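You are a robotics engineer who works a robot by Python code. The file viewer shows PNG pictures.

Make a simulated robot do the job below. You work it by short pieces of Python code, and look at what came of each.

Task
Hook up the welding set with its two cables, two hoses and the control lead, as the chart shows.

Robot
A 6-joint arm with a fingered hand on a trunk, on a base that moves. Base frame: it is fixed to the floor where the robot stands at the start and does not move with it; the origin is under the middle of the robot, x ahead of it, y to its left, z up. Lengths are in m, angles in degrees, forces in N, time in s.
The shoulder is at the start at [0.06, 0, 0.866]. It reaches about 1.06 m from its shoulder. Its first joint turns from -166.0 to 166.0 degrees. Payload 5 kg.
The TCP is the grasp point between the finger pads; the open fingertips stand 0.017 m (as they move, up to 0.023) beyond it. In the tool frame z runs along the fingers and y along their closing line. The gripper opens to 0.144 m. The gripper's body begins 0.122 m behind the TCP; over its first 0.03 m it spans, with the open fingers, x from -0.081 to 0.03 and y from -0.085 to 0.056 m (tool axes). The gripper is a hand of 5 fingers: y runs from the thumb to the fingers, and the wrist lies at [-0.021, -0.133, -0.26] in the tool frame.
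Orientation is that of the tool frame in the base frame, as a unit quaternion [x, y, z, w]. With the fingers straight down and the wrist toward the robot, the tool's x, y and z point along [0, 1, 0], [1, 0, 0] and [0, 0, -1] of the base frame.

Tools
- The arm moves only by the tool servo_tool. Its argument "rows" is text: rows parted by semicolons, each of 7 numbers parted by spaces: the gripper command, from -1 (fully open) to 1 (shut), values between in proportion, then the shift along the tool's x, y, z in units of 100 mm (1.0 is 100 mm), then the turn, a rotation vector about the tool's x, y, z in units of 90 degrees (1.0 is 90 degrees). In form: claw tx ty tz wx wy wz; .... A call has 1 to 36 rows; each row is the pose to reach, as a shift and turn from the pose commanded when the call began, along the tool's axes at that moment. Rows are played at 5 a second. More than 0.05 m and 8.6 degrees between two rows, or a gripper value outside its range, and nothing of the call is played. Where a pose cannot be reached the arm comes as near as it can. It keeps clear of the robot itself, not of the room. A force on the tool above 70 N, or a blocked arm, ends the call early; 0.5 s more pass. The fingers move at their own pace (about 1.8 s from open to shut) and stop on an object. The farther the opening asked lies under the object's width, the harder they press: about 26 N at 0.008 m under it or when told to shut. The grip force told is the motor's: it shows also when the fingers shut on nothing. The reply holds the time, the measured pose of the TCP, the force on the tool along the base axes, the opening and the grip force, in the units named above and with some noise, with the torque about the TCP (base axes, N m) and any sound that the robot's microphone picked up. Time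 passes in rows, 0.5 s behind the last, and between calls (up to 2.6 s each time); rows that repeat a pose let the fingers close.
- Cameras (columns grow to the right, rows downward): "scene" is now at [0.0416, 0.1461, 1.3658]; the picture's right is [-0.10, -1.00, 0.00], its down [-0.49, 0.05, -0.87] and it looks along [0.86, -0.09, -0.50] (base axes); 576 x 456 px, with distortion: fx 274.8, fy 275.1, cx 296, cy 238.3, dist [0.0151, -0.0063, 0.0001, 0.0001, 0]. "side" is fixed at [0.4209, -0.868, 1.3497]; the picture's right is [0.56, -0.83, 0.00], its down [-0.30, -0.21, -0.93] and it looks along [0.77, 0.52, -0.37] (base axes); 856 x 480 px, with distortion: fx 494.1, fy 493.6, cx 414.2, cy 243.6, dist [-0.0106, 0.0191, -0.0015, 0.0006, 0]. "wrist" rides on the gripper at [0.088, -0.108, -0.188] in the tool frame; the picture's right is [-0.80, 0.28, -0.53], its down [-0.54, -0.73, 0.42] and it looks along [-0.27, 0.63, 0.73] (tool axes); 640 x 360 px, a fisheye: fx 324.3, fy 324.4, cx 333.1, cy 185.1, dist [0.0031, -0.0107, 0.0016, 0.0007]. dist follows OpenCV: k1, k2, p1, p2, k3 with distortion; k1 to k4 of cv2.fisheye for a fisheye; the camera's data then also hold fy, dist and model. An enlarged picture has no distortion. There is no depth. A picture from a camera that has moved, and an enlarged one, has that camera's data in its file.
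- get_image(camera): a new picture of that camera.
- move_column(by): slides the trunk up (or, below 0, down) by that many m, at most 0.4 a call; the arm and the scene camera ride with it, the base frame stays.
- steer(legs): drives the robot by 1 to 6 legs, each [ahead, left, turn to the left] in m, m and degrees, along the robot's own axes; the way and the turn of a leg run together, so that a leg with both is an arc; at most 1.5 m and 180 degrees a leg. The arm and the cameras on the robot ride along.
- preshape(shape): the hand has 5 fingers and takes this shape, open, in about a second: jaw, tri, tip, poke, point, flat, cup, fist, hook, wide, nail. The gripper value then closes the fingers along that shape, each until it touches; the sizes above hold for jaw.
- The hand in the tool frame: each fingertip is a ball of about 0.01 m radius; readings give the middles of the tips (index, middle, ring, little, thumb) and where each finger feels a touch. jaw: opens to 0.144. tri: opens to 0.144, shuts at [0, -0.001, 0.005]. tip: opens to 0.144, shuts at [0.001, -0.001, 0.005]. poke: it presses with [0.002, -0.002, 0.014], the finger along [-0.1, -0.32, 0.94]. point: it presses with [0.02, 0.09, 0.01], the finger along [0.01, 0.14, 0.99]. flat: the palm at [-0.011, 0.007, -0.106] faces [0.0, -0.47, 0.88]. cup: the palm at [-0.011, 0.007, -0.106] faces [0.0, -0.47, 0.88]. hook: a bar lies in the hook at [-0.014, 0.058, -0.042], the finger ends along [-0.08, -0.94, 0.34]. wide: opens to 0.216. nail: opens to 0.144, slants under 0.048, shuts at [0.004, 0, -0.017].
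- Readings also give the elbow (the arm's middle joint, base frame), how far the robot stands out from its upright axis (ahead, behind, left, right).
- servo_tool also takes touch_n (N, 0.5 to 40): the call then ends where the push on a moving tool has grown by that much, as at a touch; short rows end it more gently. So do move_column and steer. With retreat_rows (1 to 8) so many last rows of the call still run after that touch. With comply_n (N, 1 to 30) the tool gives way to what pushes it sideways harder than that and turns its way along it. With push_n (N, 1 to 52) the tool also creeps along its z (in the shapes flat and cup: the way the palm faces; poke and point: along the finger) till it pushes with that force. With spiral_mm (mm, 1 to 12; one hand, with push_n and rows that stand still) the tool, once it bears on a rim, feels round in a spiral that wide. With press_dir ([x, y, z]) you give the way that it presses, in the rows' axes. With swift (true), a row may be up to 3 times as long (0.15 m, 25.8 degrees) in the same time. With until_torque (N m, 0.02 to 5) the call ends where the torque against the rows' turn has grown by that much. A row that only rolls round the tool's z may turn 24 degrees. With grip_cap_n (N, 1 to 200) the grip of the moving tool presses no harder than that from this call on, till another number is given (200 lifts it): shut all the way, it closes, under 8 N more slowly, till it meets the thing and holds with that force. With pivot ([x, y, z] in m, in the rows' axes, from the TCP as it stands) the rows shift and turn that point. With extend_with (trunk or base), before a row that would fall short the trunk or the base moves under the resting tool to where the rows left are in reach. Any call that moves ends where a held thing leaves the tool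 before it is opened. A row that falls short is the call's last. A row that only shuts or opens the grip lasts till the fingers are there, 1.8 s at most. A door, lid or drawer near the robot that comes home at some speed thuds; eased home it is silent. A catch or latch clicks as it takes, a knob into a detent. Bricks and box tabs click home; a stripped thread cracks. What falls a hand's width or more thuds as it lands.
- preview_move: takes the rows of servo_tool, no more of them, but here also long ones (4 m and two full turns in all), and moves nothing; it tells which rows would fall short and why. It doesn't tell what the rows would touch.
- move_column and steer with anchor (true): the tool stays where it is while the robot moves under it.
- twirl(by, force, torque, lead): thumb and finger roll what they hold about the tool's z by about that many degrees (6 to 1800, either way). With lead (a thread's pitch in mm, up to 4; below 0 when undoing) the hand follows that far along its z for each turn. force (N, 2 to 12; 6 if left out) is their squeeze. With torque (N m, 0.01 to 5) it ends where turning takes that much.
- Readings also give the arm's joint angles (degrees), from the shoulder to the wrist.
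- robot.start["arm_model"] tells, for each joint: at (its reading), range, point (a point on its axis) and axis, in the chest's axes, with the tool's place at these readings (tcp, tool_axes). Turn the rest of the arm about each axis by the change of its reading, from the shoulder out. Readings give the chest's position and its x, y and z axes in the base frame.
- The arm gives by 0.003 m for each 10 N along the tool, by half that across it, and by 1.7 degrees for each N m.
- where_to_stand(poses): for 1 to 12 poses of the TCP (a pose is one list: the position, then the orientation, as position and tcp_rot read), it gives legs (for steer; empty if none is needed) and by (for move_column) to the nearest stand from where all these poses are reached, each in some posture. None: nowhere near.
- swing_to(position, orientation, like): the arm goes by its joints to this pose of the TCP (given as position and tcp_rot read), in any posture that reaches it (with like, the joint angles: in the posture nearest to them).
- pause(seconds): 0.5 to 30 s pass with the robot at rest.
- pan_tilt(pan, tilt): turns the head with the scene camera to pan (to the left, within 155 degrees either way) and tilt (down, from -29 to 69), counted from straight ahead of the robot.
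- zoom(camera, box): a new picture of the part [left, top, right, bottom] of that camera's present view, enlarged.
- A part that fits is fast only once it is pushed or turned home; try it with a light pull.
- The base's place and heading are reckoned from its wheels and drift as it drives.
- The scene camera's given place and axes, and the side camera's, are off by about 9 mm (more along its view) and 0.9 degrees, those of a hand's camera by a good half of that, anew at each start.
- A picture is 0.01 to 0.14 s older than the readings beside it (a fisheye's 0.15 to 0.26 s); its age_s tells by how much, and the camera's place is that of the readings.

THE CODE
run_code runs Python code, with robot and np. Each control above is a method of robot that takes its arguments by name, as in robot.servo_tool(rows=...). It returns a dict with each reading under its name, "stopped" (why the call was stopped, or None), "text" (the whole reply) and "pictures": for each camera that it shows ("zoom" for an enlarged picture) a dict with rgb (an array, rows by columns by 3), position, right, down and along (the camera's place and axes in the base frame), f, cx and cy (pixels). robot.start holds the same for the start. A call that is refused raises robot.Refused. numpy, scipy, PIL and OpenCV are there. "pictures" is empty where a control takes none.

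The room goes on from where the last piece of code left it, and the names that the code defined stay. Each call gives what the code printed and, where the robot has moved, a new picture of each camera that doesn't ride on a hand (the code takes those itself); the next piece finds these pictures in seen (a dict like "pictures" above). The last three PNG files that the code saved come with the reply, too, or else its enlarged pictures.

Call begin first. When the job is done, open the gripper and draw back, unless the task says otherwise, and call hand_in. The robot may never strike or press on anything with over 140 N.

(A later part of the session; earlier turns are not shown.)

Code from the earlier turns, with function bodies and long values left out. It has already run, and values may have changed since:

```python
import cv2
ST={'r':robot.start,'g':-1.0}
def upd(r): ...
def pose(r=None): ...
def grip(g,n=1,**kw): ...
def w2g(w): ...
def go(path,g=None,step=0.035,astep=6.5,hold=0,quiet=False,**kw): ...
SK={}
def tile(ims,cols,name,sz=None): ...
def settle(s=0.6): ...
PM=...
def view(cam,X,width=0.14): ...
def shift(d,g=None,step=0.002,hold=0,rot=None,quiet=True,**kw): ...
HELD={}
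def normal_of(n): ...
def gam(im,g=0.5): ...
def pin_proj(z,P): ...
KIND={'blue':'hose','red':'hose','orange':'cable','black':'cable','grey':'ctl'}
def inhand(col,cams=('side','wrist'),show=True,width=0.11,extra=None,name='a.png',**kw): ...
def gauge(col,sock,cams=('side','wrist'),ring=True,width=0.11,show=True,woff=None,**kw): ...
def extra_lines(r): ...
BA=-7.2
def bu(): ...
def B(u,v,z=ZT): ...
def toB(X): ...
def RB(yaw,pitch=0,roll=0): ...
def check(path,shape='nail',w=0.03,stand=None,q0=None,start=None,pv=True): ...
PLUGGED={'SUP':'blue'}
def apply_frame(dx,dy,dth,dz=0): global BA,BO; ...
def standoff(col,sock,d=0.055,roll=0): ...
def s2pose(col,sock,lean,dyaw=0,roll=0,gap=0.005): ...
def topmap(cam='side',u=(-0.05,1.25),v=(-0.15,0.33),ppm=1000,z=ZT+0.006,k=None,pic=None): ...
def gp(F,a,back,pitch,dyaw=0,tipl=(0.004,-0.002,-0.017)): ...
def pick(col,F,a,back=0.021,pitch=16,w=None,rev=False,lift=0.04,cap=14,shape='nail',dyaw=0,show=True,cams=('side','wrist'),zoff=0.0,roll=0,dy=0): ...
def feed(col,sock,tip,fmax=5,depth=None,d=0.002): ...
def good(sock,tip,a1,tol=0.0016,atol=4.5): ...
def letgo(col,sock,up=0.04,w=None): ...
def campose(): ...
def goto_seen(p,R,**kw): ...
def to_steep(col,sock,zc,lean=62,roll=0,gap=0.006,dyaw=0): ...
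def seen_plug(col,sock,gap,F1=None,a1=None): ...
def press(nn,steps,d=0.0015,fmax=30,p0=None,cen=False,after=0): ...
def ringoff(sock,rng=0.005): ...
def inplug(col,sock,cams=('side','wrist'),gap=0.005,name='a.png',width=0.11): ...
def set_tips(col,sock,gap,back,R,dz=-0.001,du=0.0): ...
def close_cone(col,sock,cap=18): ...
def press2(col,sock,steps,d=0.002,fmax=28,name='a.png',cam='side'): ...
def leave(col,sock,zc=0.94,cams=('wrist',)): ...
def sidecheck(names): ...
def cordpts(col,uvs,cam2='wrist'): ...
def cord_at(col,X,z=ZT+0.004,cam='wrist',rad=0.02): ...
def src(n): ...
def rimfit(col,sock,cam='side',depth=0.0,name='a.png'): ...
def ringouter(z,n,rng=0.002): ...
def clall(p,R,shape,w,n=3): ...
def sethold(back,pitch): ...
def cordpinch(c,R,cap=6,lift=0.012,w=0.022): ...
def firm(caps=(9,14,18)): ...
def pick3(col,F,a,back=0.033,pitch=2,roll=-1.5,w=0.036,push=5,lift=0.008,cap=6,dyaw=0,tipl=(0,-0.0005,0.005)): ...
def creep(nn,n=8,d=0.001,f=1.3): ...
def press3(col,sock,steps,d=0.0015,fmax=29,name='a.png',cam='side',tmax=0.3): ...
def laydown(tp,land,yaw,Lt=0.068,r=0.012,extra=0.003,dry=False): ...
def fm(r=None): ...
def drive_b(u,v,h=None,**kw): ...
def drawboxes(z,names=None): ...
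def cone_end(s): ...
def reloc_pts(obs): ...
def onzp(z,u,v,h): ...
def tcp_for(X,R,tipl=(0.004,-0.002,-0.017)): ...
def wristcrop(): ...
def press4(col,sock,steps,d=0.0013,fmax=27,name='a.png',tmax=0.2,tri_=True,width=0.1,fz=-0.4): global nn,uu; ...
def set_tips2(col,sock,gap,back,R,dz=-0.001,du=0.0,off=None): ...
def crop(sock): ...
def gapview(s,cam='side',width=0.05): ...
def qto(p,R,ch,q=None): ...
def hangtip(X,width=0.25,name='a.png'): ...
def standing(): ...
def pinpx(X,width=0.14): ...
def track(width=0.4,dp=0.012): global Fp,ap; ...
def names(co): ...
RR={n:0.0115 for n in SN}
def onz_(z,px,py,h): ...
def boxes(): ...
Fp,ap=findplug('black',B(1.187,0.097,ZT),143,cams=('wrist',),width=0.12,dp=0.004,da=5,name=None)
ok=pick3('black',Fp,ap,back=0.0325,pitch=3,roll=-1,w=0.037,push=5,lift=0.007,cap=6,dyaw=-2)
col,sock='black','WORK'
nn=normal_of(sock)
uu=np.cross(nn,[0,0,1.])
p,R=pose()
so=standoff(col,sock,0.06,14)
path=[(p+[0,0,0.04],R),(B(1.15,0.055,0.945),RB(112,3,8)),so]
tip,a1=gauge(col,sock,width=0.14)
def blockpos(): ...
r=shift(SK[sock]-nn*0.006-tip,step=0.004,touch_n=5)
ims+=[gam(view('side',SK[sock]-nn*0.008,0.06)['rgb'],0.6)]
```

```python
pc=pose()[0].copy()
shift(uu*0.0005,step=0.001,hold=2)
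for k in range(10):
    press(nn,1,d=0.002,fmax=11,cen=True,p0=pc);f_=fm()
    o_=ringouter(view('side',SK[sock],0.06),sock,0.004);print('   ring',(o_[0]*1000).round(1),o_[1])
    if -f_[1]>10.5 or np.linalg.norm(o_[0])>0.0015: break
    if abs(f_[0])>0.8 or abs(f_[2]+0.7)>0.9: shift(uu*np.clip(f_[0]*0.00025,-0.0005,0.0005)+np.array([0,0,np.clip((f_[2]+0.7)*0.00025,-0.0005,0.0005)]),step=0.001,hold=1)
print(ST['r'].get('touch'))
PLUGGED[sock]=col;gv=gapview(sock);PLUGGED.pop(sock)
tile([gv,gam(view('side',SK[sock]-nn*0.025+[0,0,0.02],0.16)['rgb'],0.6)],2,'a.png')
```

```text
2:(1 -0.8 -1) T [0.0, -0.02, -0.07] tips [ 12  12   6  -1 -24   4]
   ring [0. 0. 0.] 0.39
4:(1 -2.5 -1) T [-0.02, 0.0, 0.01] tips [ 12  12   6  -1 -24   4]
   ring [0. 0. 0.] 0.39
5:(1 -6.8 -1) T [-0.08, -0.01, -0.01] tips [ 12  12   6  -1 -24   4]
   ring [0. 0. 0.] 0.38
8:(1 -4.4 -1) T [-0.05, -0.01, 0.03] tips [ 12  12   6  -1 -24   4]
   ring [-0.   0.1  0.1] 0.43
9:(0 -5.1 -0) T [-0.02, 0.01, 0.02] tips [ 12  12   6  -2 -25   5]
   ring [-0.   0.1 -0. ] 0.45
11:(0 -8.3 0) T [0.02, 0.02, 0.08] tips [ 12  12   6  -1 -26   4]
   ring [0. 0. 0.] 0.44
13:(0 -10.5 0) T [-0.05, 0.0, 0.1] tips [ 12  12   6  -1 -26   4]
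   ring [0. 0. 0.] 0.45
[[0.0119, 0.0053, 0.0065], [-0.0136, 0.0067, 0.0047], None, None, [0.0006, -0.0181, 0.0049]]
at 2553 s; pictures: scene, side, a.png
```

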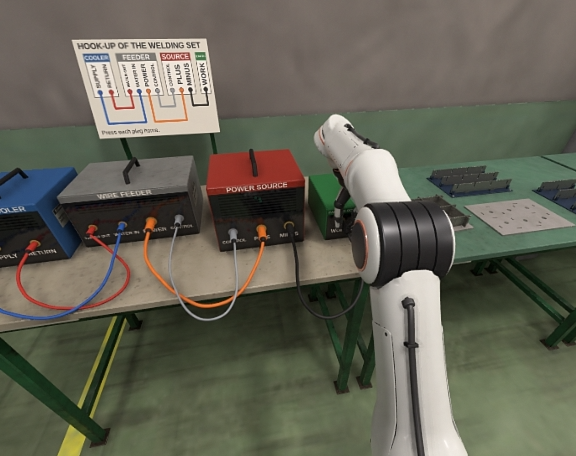

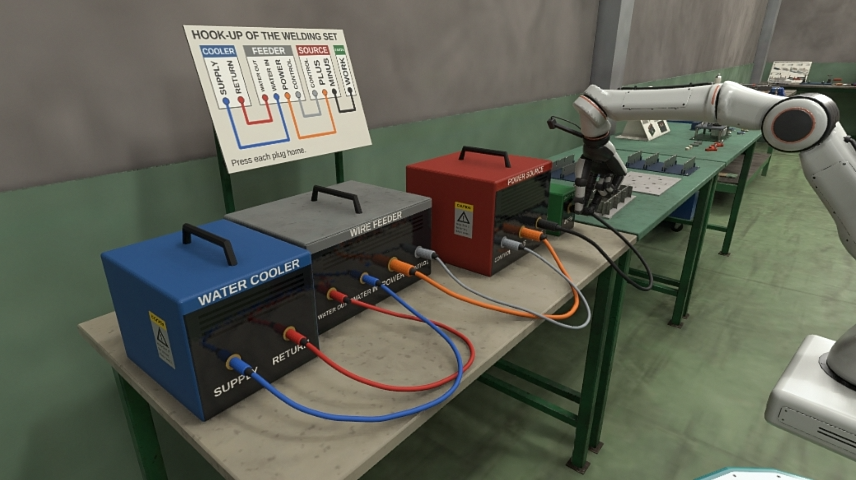

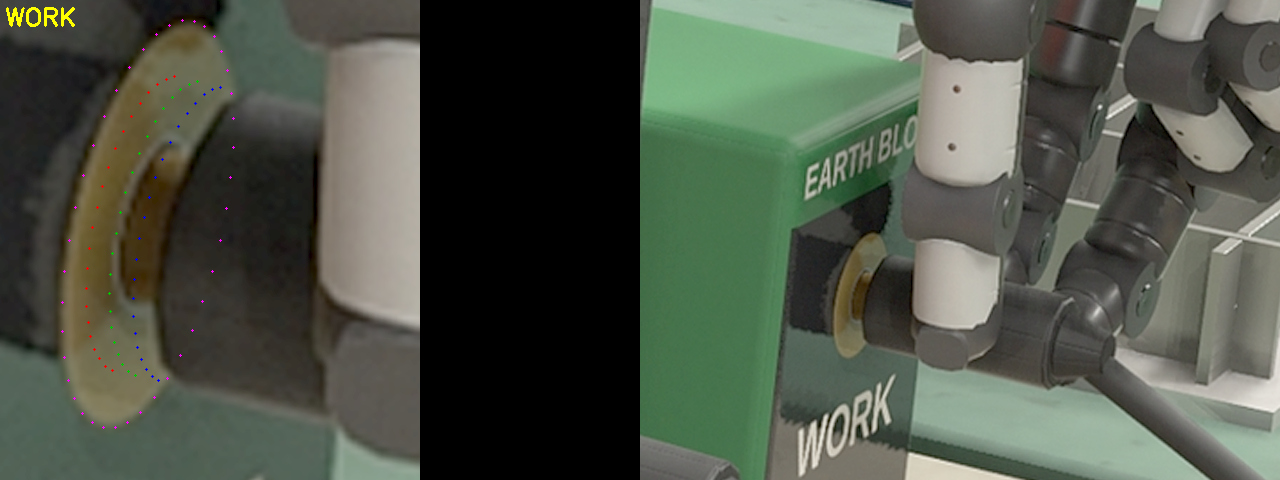

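```python
press(nn,1,d=0.0015,fmax=13,cen=True,p0=pc);print(ST['r'].get('touch'))
letgo(col,sock,w=0.04)
r=shift(-nn*0.05+np.array([0,0,0.02]),step=0.01,touch_n=6);print(r['stopped'])
upd(robot.preshape(shape='tip'));ST['g']=-1;ST['cmd']=None
grip(w2g(0.034),3);settle();ST['cmd']=pose()
PLUGGED[sock]=col;gv=gapview(sock);PLUGGED.pop(sock)
R2=to_steep(col,sock,0.76,gap=0.006,roll=0)
off,sc=ringoff(sock);print(off,sc)
F1,a1,off2=inplug(col,sock,gap=0.006,name=None)
tile(HELD['ims']+[gv],2,'a.png')
print(fm())
```

```text
13:(-0 -13.3 -1) T [-0.03, -0.01, 0.12] tips [ 12  12   6  -1 -26   4]
[[0.0104, 0.0055, 0.0058], [-0.013, 0.0073, 0.0049], None, None, [-0.0002, -0.0179, 0.005]]
None
[1.097 0.075 0.991] [ -6.  -0. 110. -67.  57. 114.] min|j6| 57 maxj4 110 (0.077, 'index', 'earth') 
every row is in reach
[1.5925, -1.155, 0.7628] None
[1.097 0.085 0.971] [ -5. -12. 114. -81.  45. 141.] min|j6| 45 maxj4 114 (0.065, 'index', 'earth') 
[1.097 0.095 0.944] [ -5. -10. 115. -85.  44. 148.] min|j6| 44 maxj4 115 (0.055, 'index', 'earth') 
[1.096 0.11  0.926] [ -5.  -7. 115. -88.  43. 152.] min|j6| 43 maxj4 115 (0.04, 'index', 'earth') 
every row is in reach
[-0.0006 -0.0043  0.    ] 0.37
ring [-0.3 -4.3  0. ] 0.37 face [ 0.2 -4.4  0.1] rear [ -0.  -54.4  -0.3] (array([0.22, 0.18]), array([ 0.1, -0. ]))
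[-0.1066 -0.1979 -0.12  ]
at 2577 s; pictures: scene, side, a.png
```

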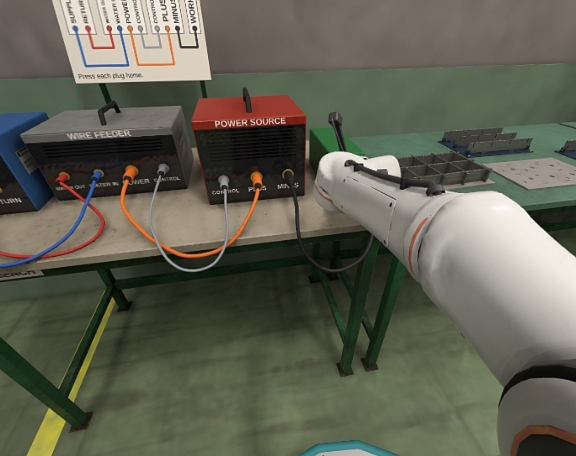

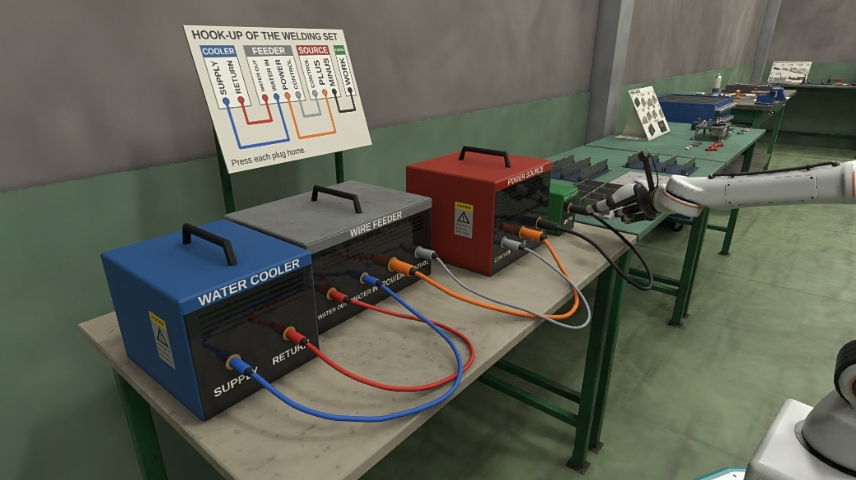

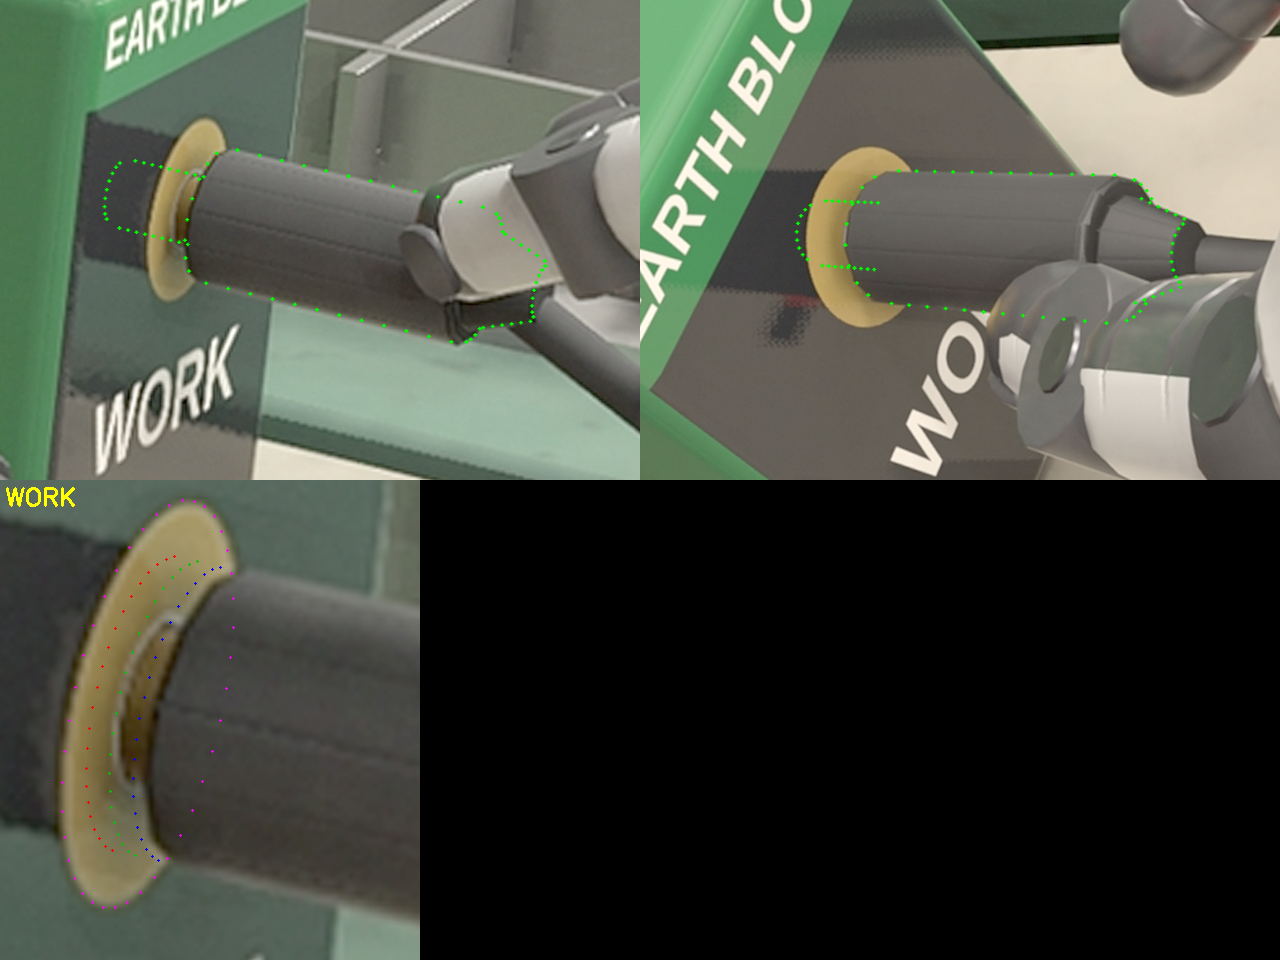

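```python
set_tips2(col,sock,0.0048,0.0112,R2,dz=-0.0012,off=off)
close_cone(col,sock,cap=7)
tile([HELD['i1'],HELD['i2'],HELD['i3']],2,'a.png')
```

```text
tcp-target [-1.7  0.5 -0.5]
closed F 0.3 -3.3 -0.1 6.5 [  2   8   7   0 -20   4] [[0.0047, 0.0008, 0.0076], None, None, None, [0.0025, -0.0115, 0.0067]]
at 2582 s; pictures: scene, side, a.png
```

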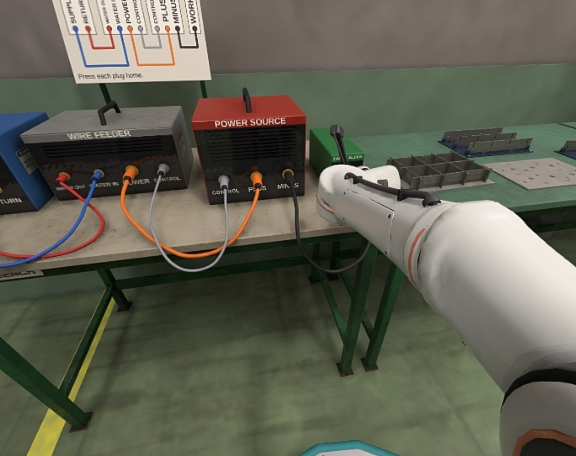

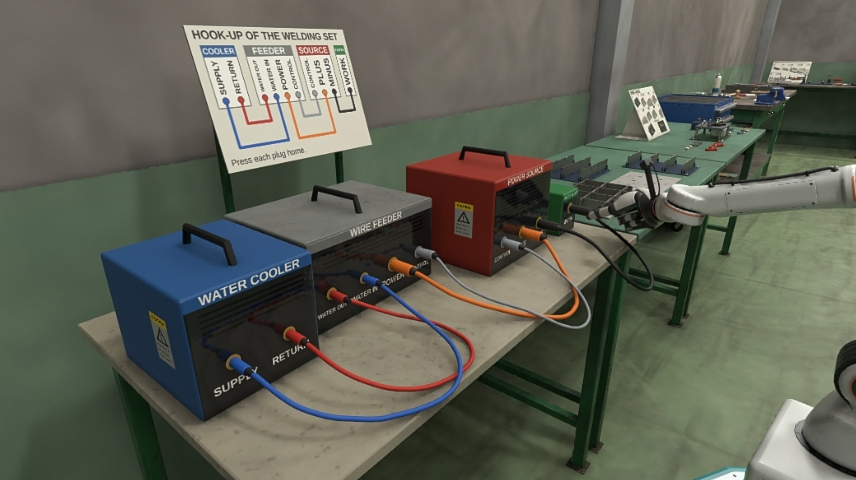

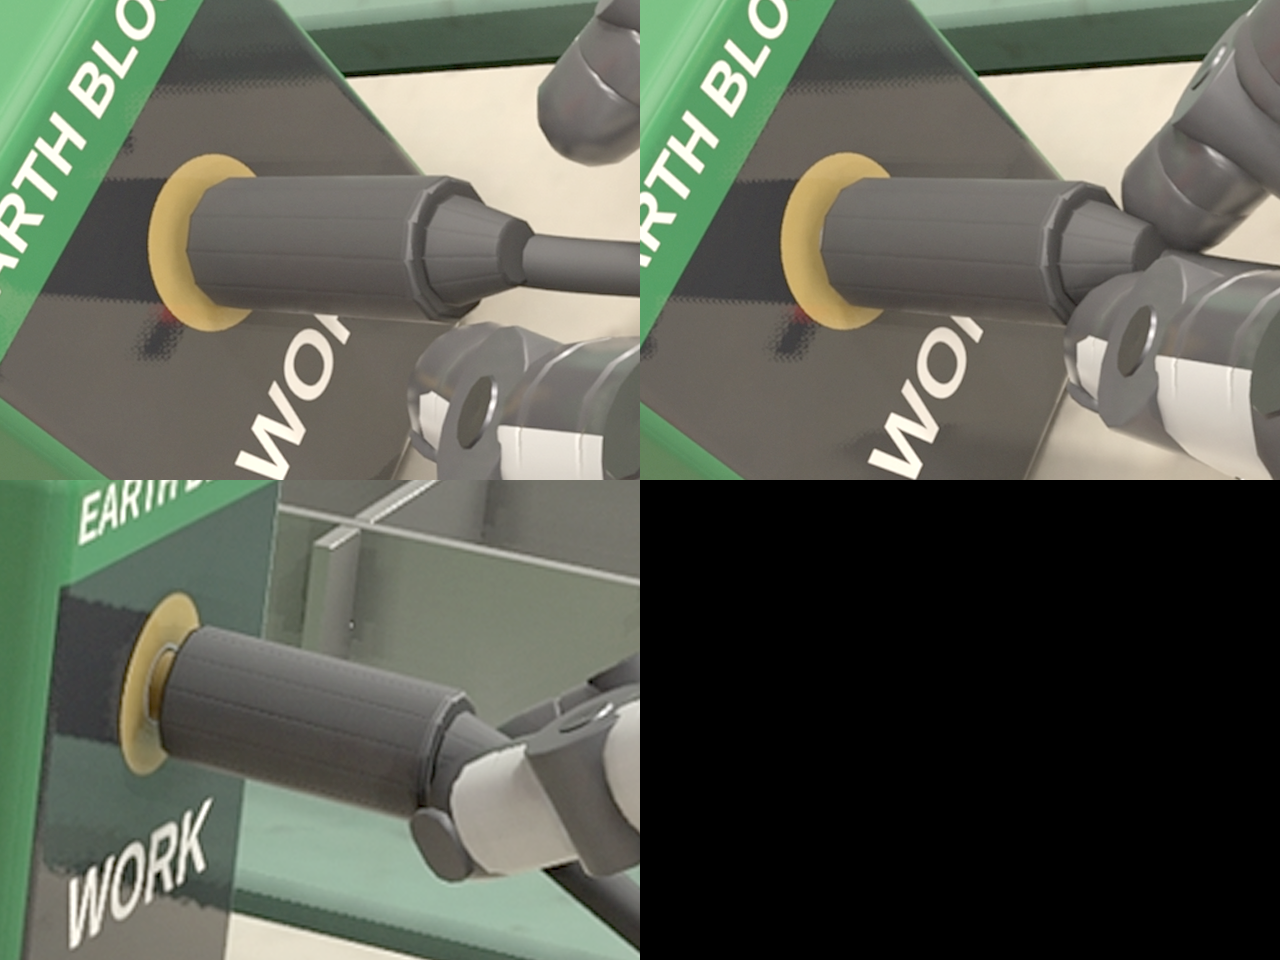

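```python
grip(1,3,grip_cap_n=10);print(fm())
ims=[]
for k in range(14):
    ok=press4(col,sock,1,d=0.0017,tri_=False,tmax=0.4,fz=0.0,fmax=29,name=None);r=ST['r'];t_=np.array(r['fingertips']);f_=fm()
    o_=ringouter(view('side',SK[sock],0.06),sock,0.004);print('   ring',(o_[0]*1000).round(1),o_[1])
    ims.append(np.ascontiguousarray(gam(view('side',SK[sock]-nn*0.025,0.1)['rgb'],0.6)[80:400,100:560]))
    if ok or -f_[1]>29 or np.linalg.norm(o_[0])>0.003 or abs(t_[0,0]-t_[4,0])>0.008: break
print(ok);tile(ims[-6:],3,'a.png')
```

```text
[ 0.4993 -2.5716  0.57  ]
0:(1 -5.9 -0) T [-0.06, 0.0, 0.01] tips [  2   8   6   0 -19   5]
   ring [0. 0. 0.] 0.52
0:(1 -9.7 -0) T [-0.05, 0.0, 0.01] tips [  2   8   6   0 -19   5]
   ring [0. 0. 0.] 0.52
-1:(1 -12.5 0) T [-0.04, 0.02, 0.03] tips [  2   8   6   0 -19   5]
   ring [-0.   0.1 -0. ] 0.52
2:(1 -15.0 0) T [0.0, -0.04, 0.06] tips [  2   7   5   0 -19   5]
   ring [-0.   0.1 -0. ] 0.51
0:(1 -18.7 0) T [-0.04, 0.04, 0.04] tips [  1   7   6  -1 -20   5]
   ring [-0.   0.1 -0. ] 0.5
1:(1 -14.4 -1)['heard: snap'] T [-0.04, 0.0, 0.0] tips [  1   7   6  -1 -20   5]
end: f 14.4 T -0.04 skew 2.0 10.0 [[0.0048, 0.0008, 0.0078], None, None, None, [0.0026, -0.0109, 0.0049]]
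   ring [-0.   0.1 -0. ] 0.51
True
at 2592 s; pictures: scene, side, a.png
```

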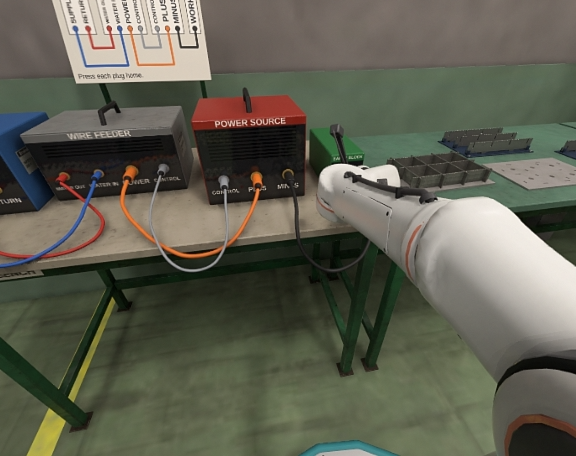

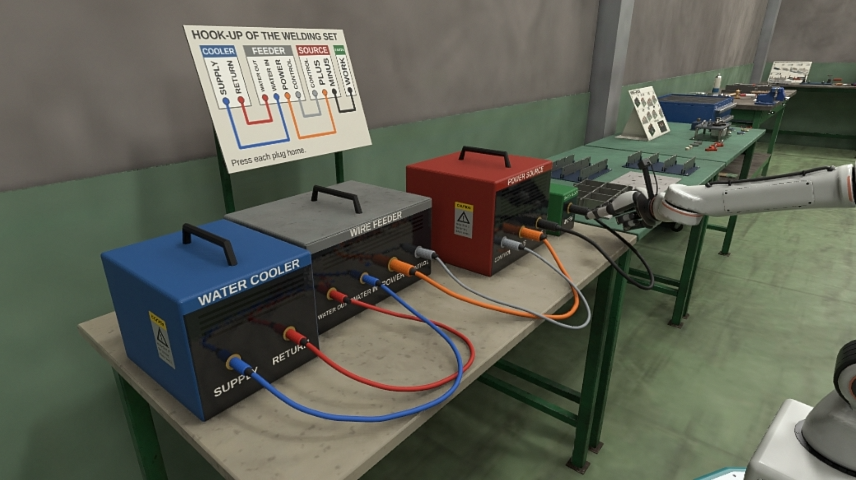

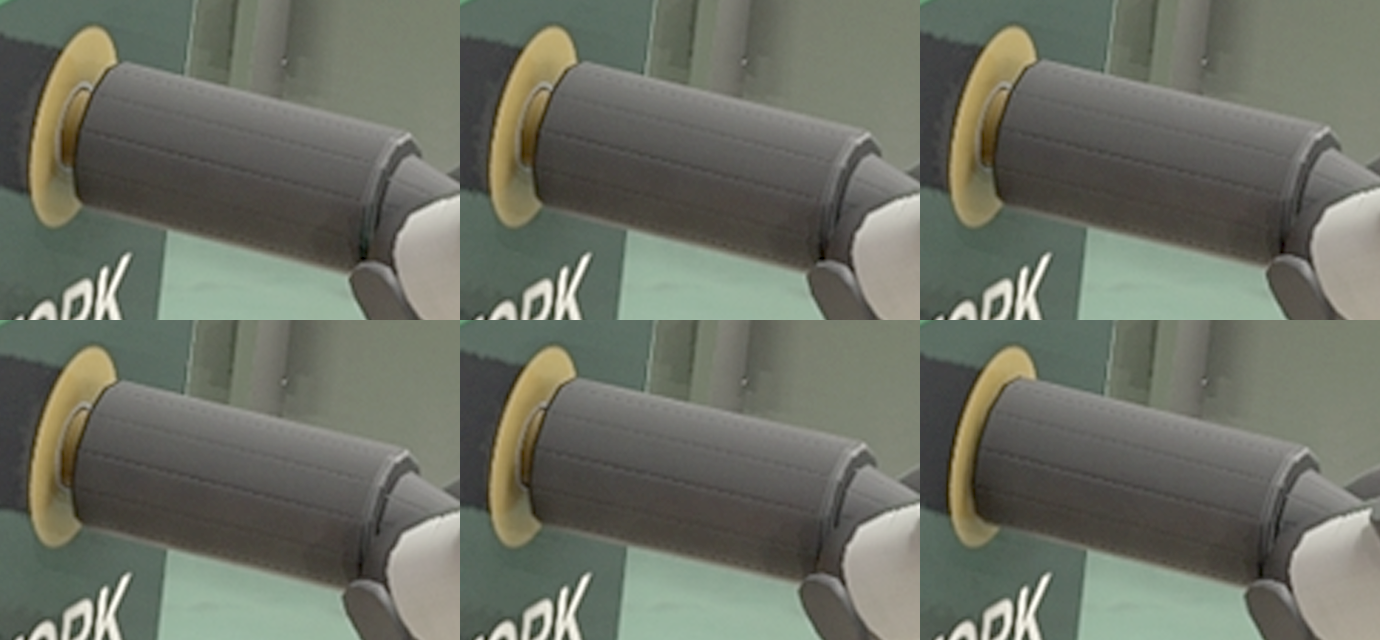

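```python
leave(col,sock)
path=[(B(1.2,-0.02,1.15),RB(88,35))];check(path,'tip',0.036);go(path,step=0.02,astep=4,quiet=True);settle(1);ST['cmd']=pose()
order=['SUP','RET','WOUT','WIN','POW','CF','CS','PLUS','MINUS','WORK']
ims=[cv2.resize(gapview(s),(336,384)) for s in order]
tile(ims,5,'a.png');print(PLUGGED)
```

```text
[1.5934, -1.1556, 0.9375] None
[ 1.2  -0.02  1.15] [ 10. -14. 101. -53.  66.  80.] min|j6| 40 maxj4 127 (0.094, 'thumb', 'cord WORK') 
every row is in reach
{'SUP': 'blue', 'RET': 'red', 'WOUT': 'red', 'WIN': 'blue', 'POW': 'orange', 'PLUS': 'orange', 'CS': 'grey', 'CF': 'grey', 'MINUS': 'black', 'WORK': 'black'}
at 2603 s; pictures: scene, side, a.png
```

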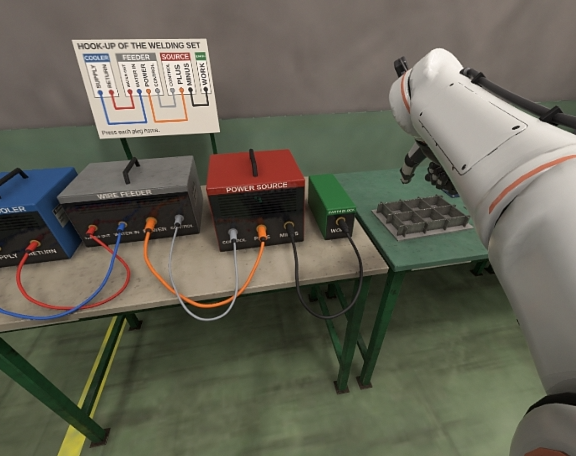

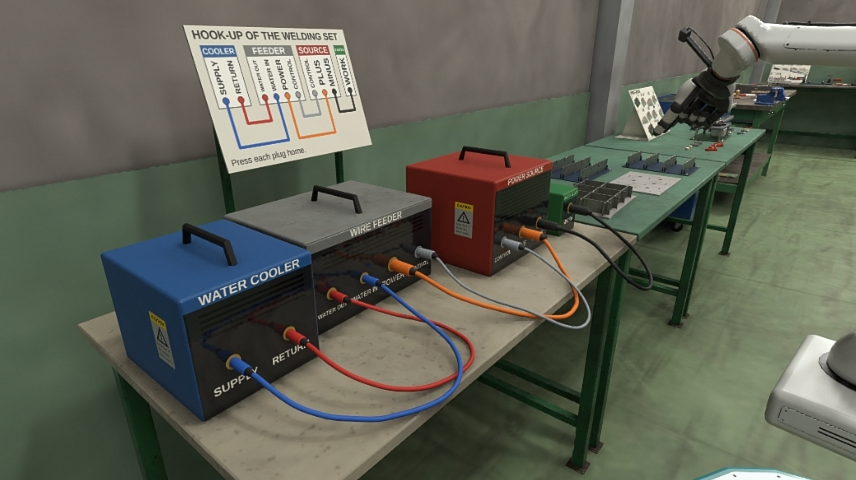

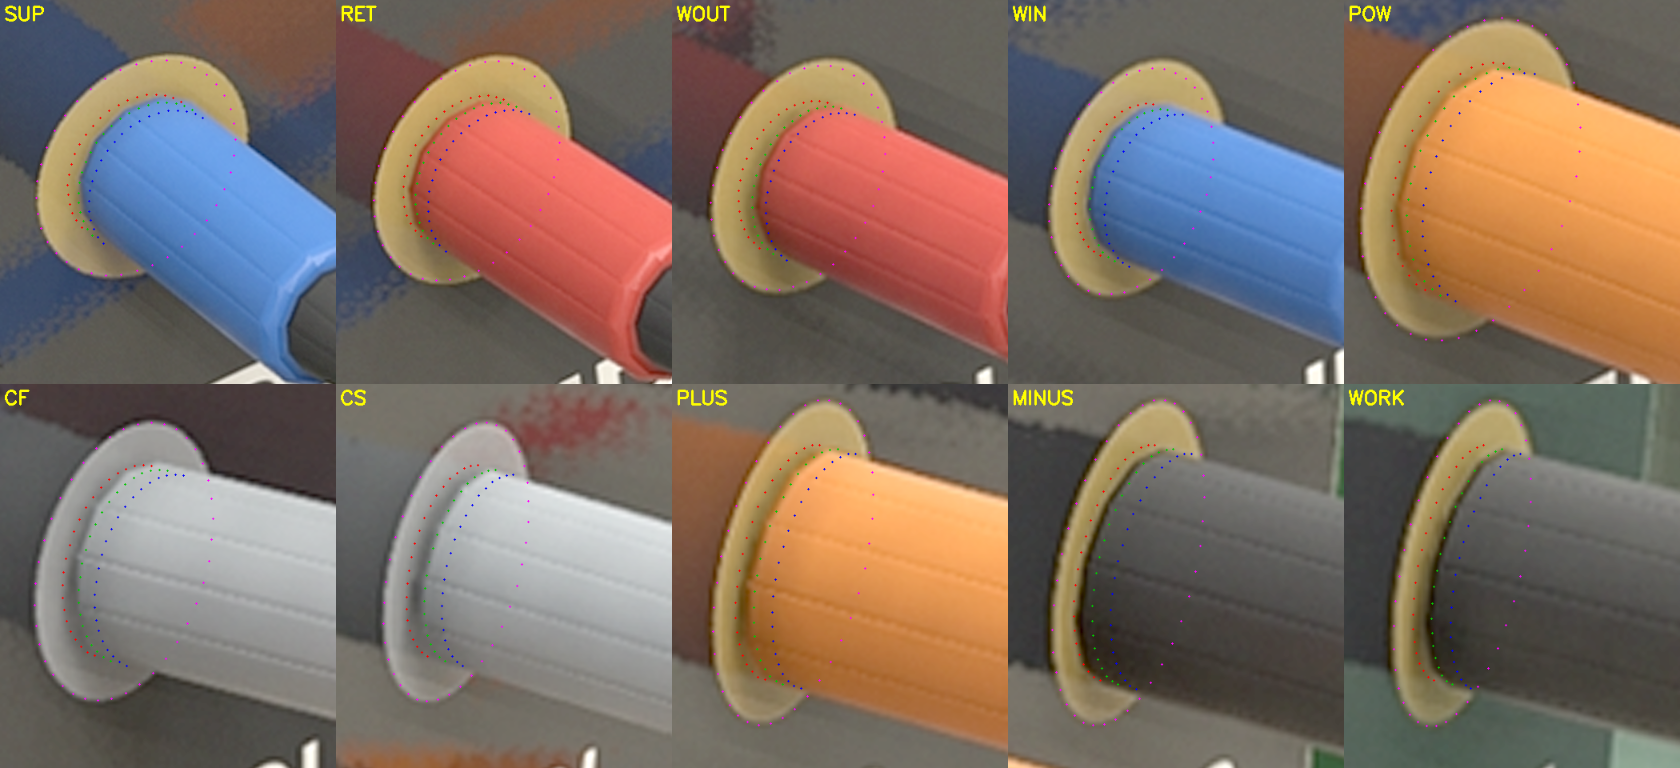

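```python
for s in ('SUP','RET','WOUT','WIN'): RR[s]=0.0121
tile([gapview(s,width=0.04) for s in ('SUP','RET','WOUT','WIN')],4,'a.png')
upd(robot.pan_tilt(pan=25,tilt=30));settle(1)
zc=view('side',B(0.525,0.63,1.25),0.55)
zs_=[view('scene',B(u_,0.2,0.93),0.5) for u_ in (0.2,0.55,0.95)]
tile([gam(zc['rgb'],0.9)]+[gam(z['rgb'],0.7) for z in zs_],2,'b.png')
```

```text
at 2606 s; pictures: scene, side, a.png, b.png
```

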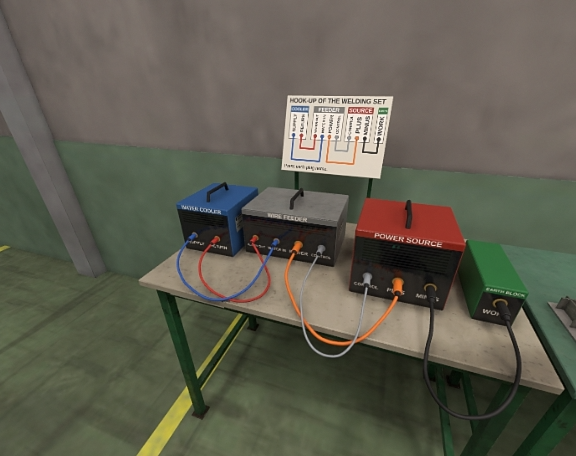

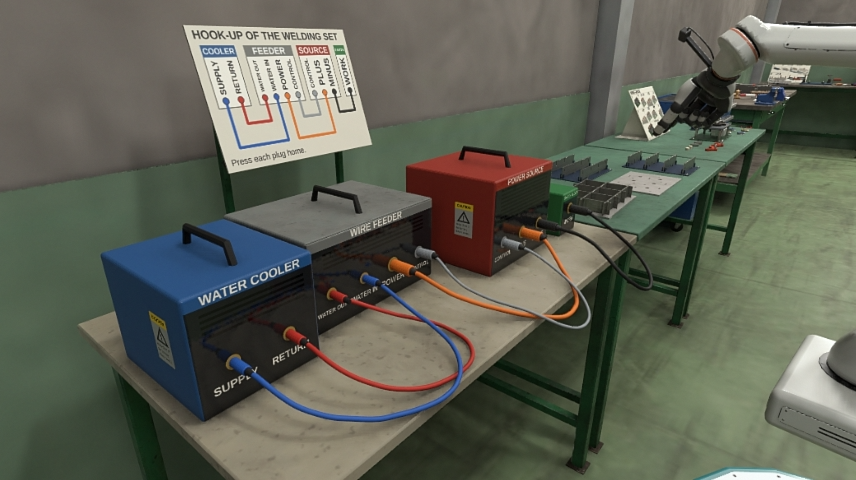

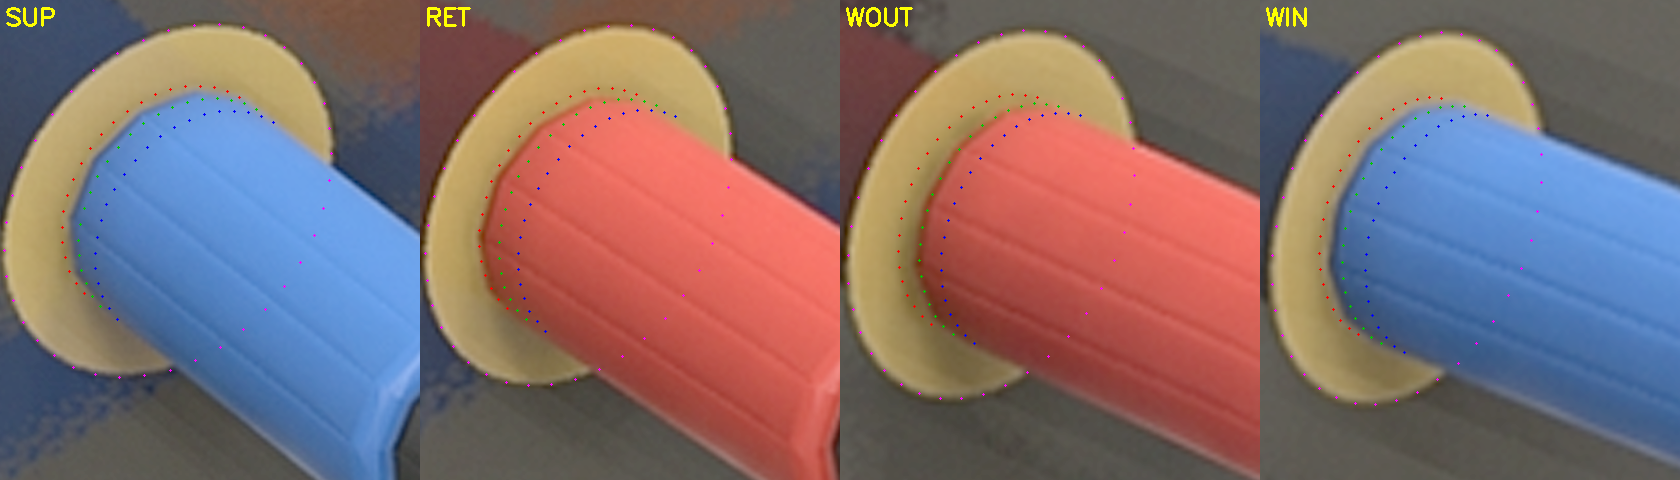

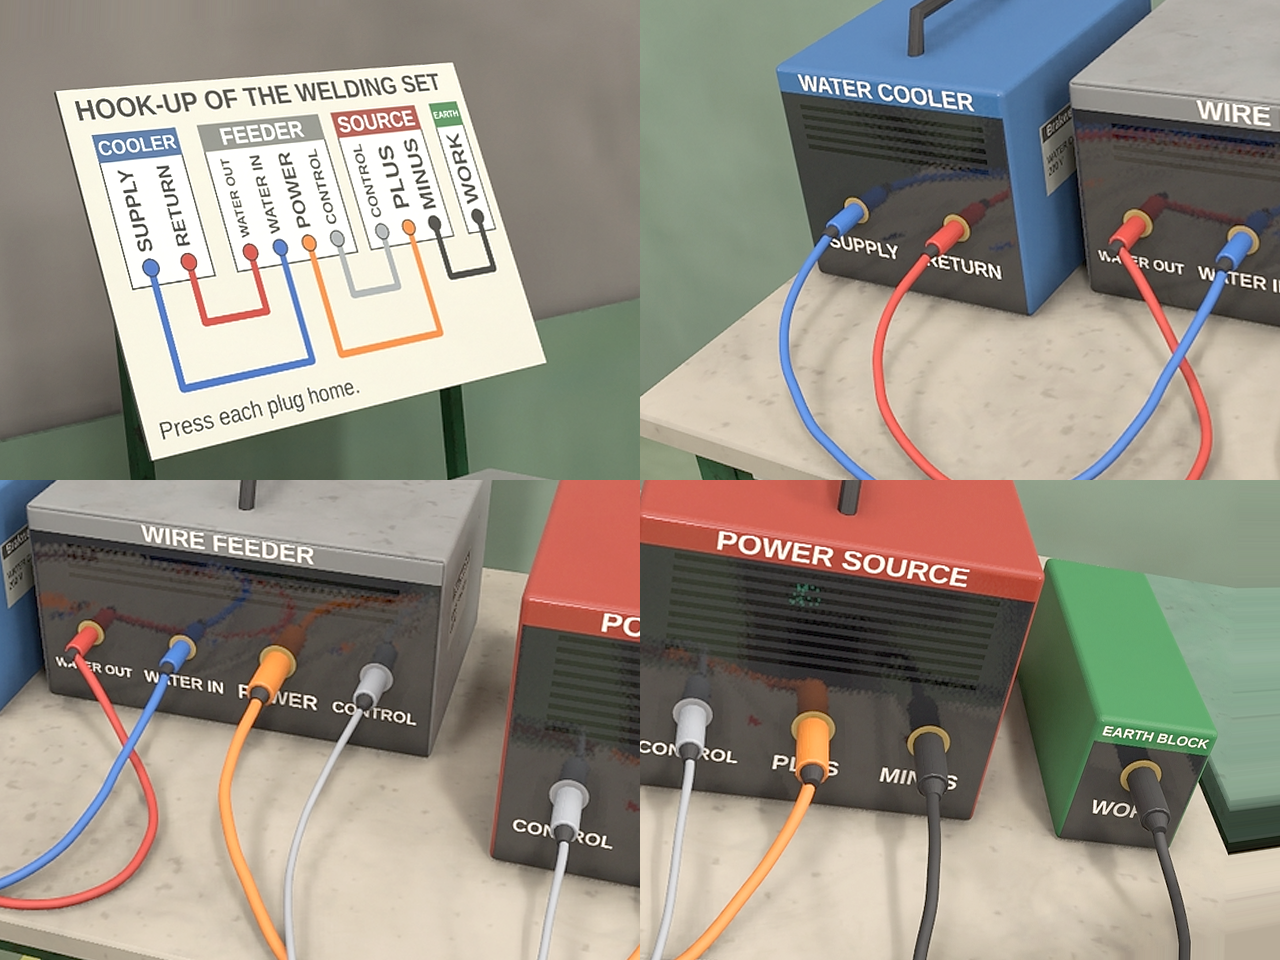

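```python
path=[(B(1.0,0.02,1.2),RB(88,15))];check(path,'tip',0.036);go(path,step=0.02,astep=4,quiet=True);settle()
r=drive_b(0.33,-0.59,touch_n=8);print(r['stopped'])
upd(robot.pan_tilt(pan=5,tilt=35));settle(1)
z1=view('scene',B(0.38,0.25,0.92),0.7);im=drawboxes(z1)
for s in PLUGGED:
    u=pin_proj(z1,cone_end(s));cv2.circle(im,(int(u[0]),int(u[1])),2,(0,255,0),-1)
tile([im],1,'a.png')
print([ (s,toB(SK[s]).round(3)) for s in order])
```

```text
[1.   0.02 1.2 ] [-18.  10.  62. -84. 126.  54.] min|j6| 74 maxj4 96 (0.181, 'thumb', 'source') 
every row is in reach
[0.9577, -1.0991, 79.3] None
at [ 0.316 -0.582] 83.7 hand [0.361 0.024 1.199]
None
[('SUP', array([0.082, 0.225, 0.927])), ('RET', array([0.181, 0.227, 0.927])), ('WOUT', array([0.316, 0.281, 0.926])), ('WIN', array([0.402, 0.283, 0.926])), ('POW', array([0.488, 0.285, 0.926])), ('CF', array([0.575, 0.287, 0.925])), ('CS', array([0.748, 0.172, 0.924])), ('PLUS', array([0.837, 0.173, 0.924])), ('MINUS', array([0.925, 0.174, 0.924])), ('WORK', array([1.095, 0.165, 0.924]))]
at 2625 s; pictures: scene, side, a.png
```

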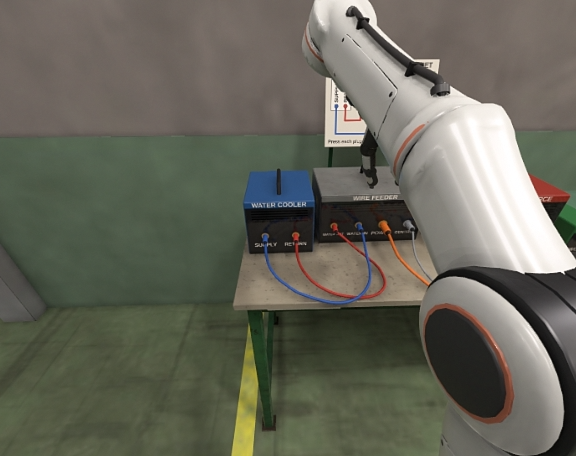

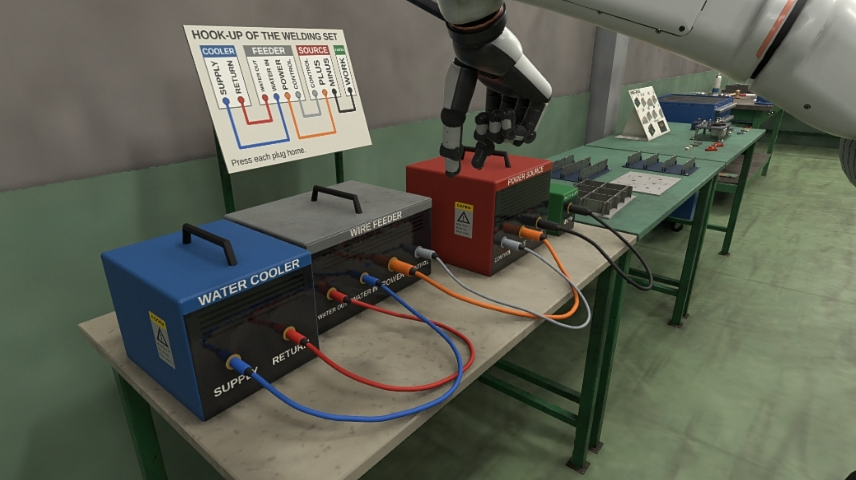

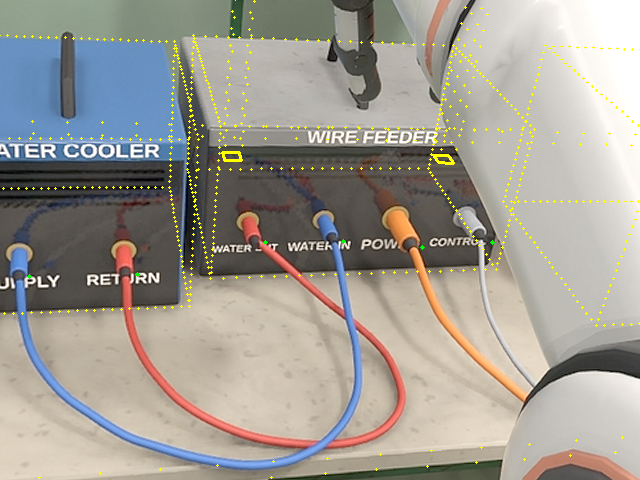

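```python
xx=reloc_pts([(z1,cone_end(s),np.array(uv,float),1) for s,uv in (('SUP',(19,276)),('RET',(126,274)),('WOUT',(255,240)),('WIN',(335,239)),('POW',(413,245)),('CF',(481,237)))])
apply_frame(*xx)
Rv=RB(91,0,20);camo=Rv.apply([0.088,-0.108,-0.188])
pv_=B(0.36,0.272,1.22)-camo
path=[(pv_+[0,0,0.1]-bu()[1]*0.05,Rv),(pv_,Rv)];check(path,'tip',0.036)
r=go(path,step=0.012,astep=3,touch_n=5,quiet=True);print(r['stopped']);settle(1.5)
ims=[]
for s in ('WOUT','WIN','POW'):
    z=view('wrist',SK[s]-normal_of(s)*0.006,0.05);im=np.ascontiguousarray(gam(z['rgb'],0.7)).copy();cv2.putText(im,s,(5,25),0,0.8,(255,255,0),2);ims.append(im)
    print(s,z['f']/np.linalg.norm(SK[s]-z['position'])/1000,'px/mm')
tile(ims,3,'a.png')
```

```text
[-8.9  9.4] 0.88 [-0.1  0.6  1.3 -1.   0.8  0.8 -1.6 -0.5 -0.7 -0.8  0.2  1.6]
[0.399 0.135 1.106] [ -3.  48.  12. -87. 157.   8.] min|j6| 126 maxj4 59 (0.146, 'index', 'feeder') IK ERR 0.014
[0.399 0.185 1.006] [ -4.  56.  12. -72. 140.  25.] min|j6| 140 maxj4 12 (0.057, 'index', 'cord WIN') IK ERR 0.011
would fall short: row 4, 5, 6, 7 (row 4: joint 5 at its end (1 is at the shoulder); short by 0.023 m and 4.0 degrees; the last pose is in reach with the trunk moved by 0.05 m; with extend_with the robot looks for a place from which the rows are in reach)
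OFF TARGET [-0.0086 -0.0676  0.1137]
None
WOUT 12.76178948418265 px/mm
WIN 12.762429699297966 px/mm
POW 12.765829594645691 px/mm
at 2632 s; pictures: scene, side, a.png
```

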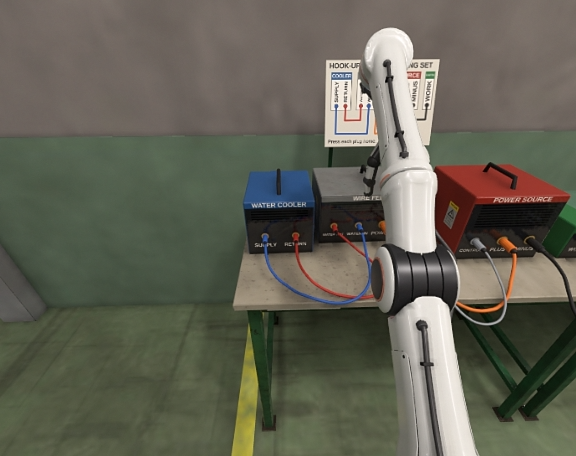

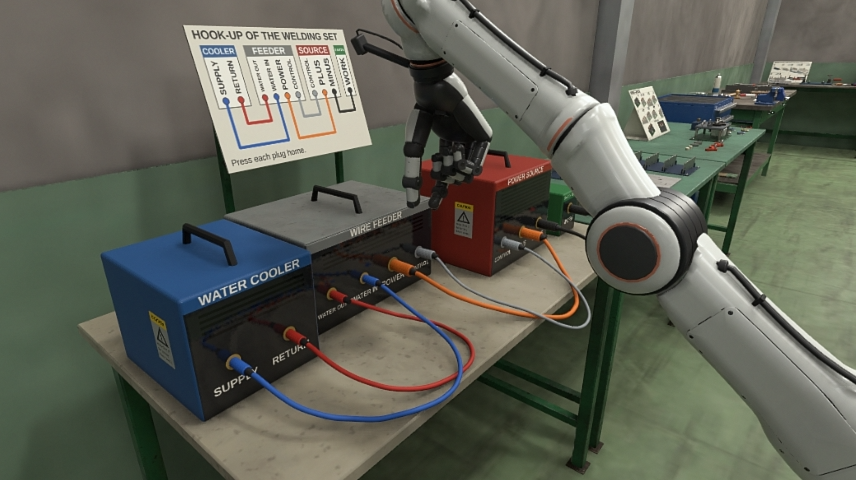

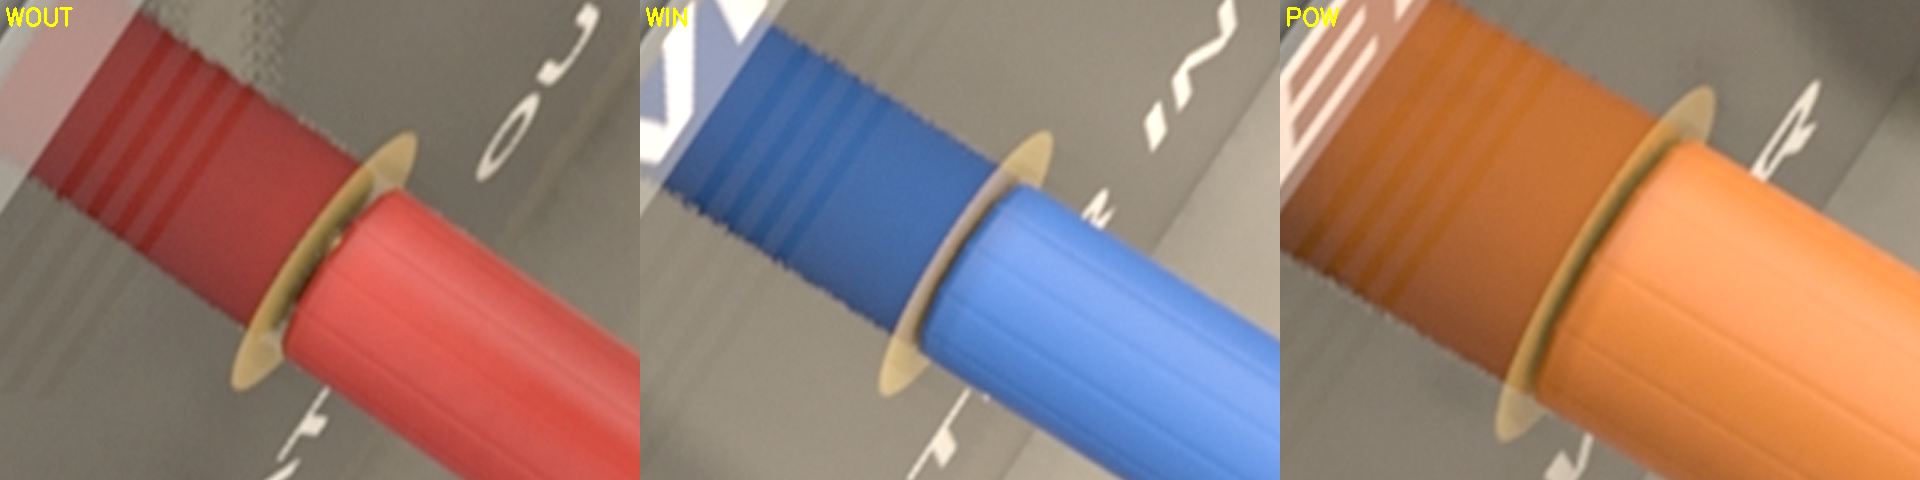

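```python
ST['cmd']=pose()
path=[(B(0.42,-0.02,1.2),RB(88,25))];check(path,'tip',0.036);r=go(path,step=0.02,astep=4,touch_n=8,quiet=True);settle(1)
def snap_():
    return {s:view('side',SK[s]-normal_of(s)*0.02,0.08) for s in order}
A_=snap_()
for k in range(3): r=upd(robot.pause(seconds=30));print(extra_lines(r))
B_=snap_()
for s in order:
    ga,gb=[cv2.GaussianBlur(np.sqrt(cv2.cvtColor(np.asarray(z[s]['rgb']),cv2.COLOR_RGB2GRAY).astype(np.float32)),(0,0),2) for z in (A_,B_)]
    m_=PM[KIND[PLUGGED[s]]];u=pin_proj(A_[s],SK[s]-normal_of(s)*(m_['L']-0.002)).astype(int);ppm_=A_[s]['f']/np.linalg.norm(SK[s]-A_[s]['position'])/1000
    y0,x0=np.clip(u[1]-70,12,480-152),np.clip(u[0]-70,12,640-152)
    res=cv2.matchTemplate(gb[y0-10:y0+150,x0-10:x0+150],ga[y0:y0+140,x0:x0+140],cv2.TM_CCOEFF_NORMED);_,mx,_,loc=cv2.minMaxLoc(res)
    print(s,'moved %.2f mm'%(np.hypot(loc[0]-10,loc[1]-10)/ppm_),round(mx,3))
tile([gam(A_['WOUT']['rgb'],0.7),gam(B_['WOUT']['rgb'],0.7)],2,'a.png')
```

```text
[ 0.42 -0.02  1.2 ] [-13.  -8.  84. -72. 103.  70.] min|j6| 103 maxj4 84 (0.195, 'index', 'feeder') 
every row is in reach
['stops so far: 1, the hardest at 119 N']
['stops so far: 1, the hardest at 119 N']
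['stops so far: 1, the hardest at 119 N']
SUP moved 0.00 mm 1.0
RET moved 0.00 mm 1.0
WOUT moved 0.00 mm 1.0
WIN moved 0.00 mm 1.0
POW moved 0.00 mm 1.0
CF moved 0.00 mm 1.0
CS moved 0.00 mm 1.0
PLUS moved 0.00 mm 1.0
MINUS moved 0.00 mm 0.999
WORK moved 0.00 mm 0.999
at 2730 s; pictures: scene, side, a.png
```

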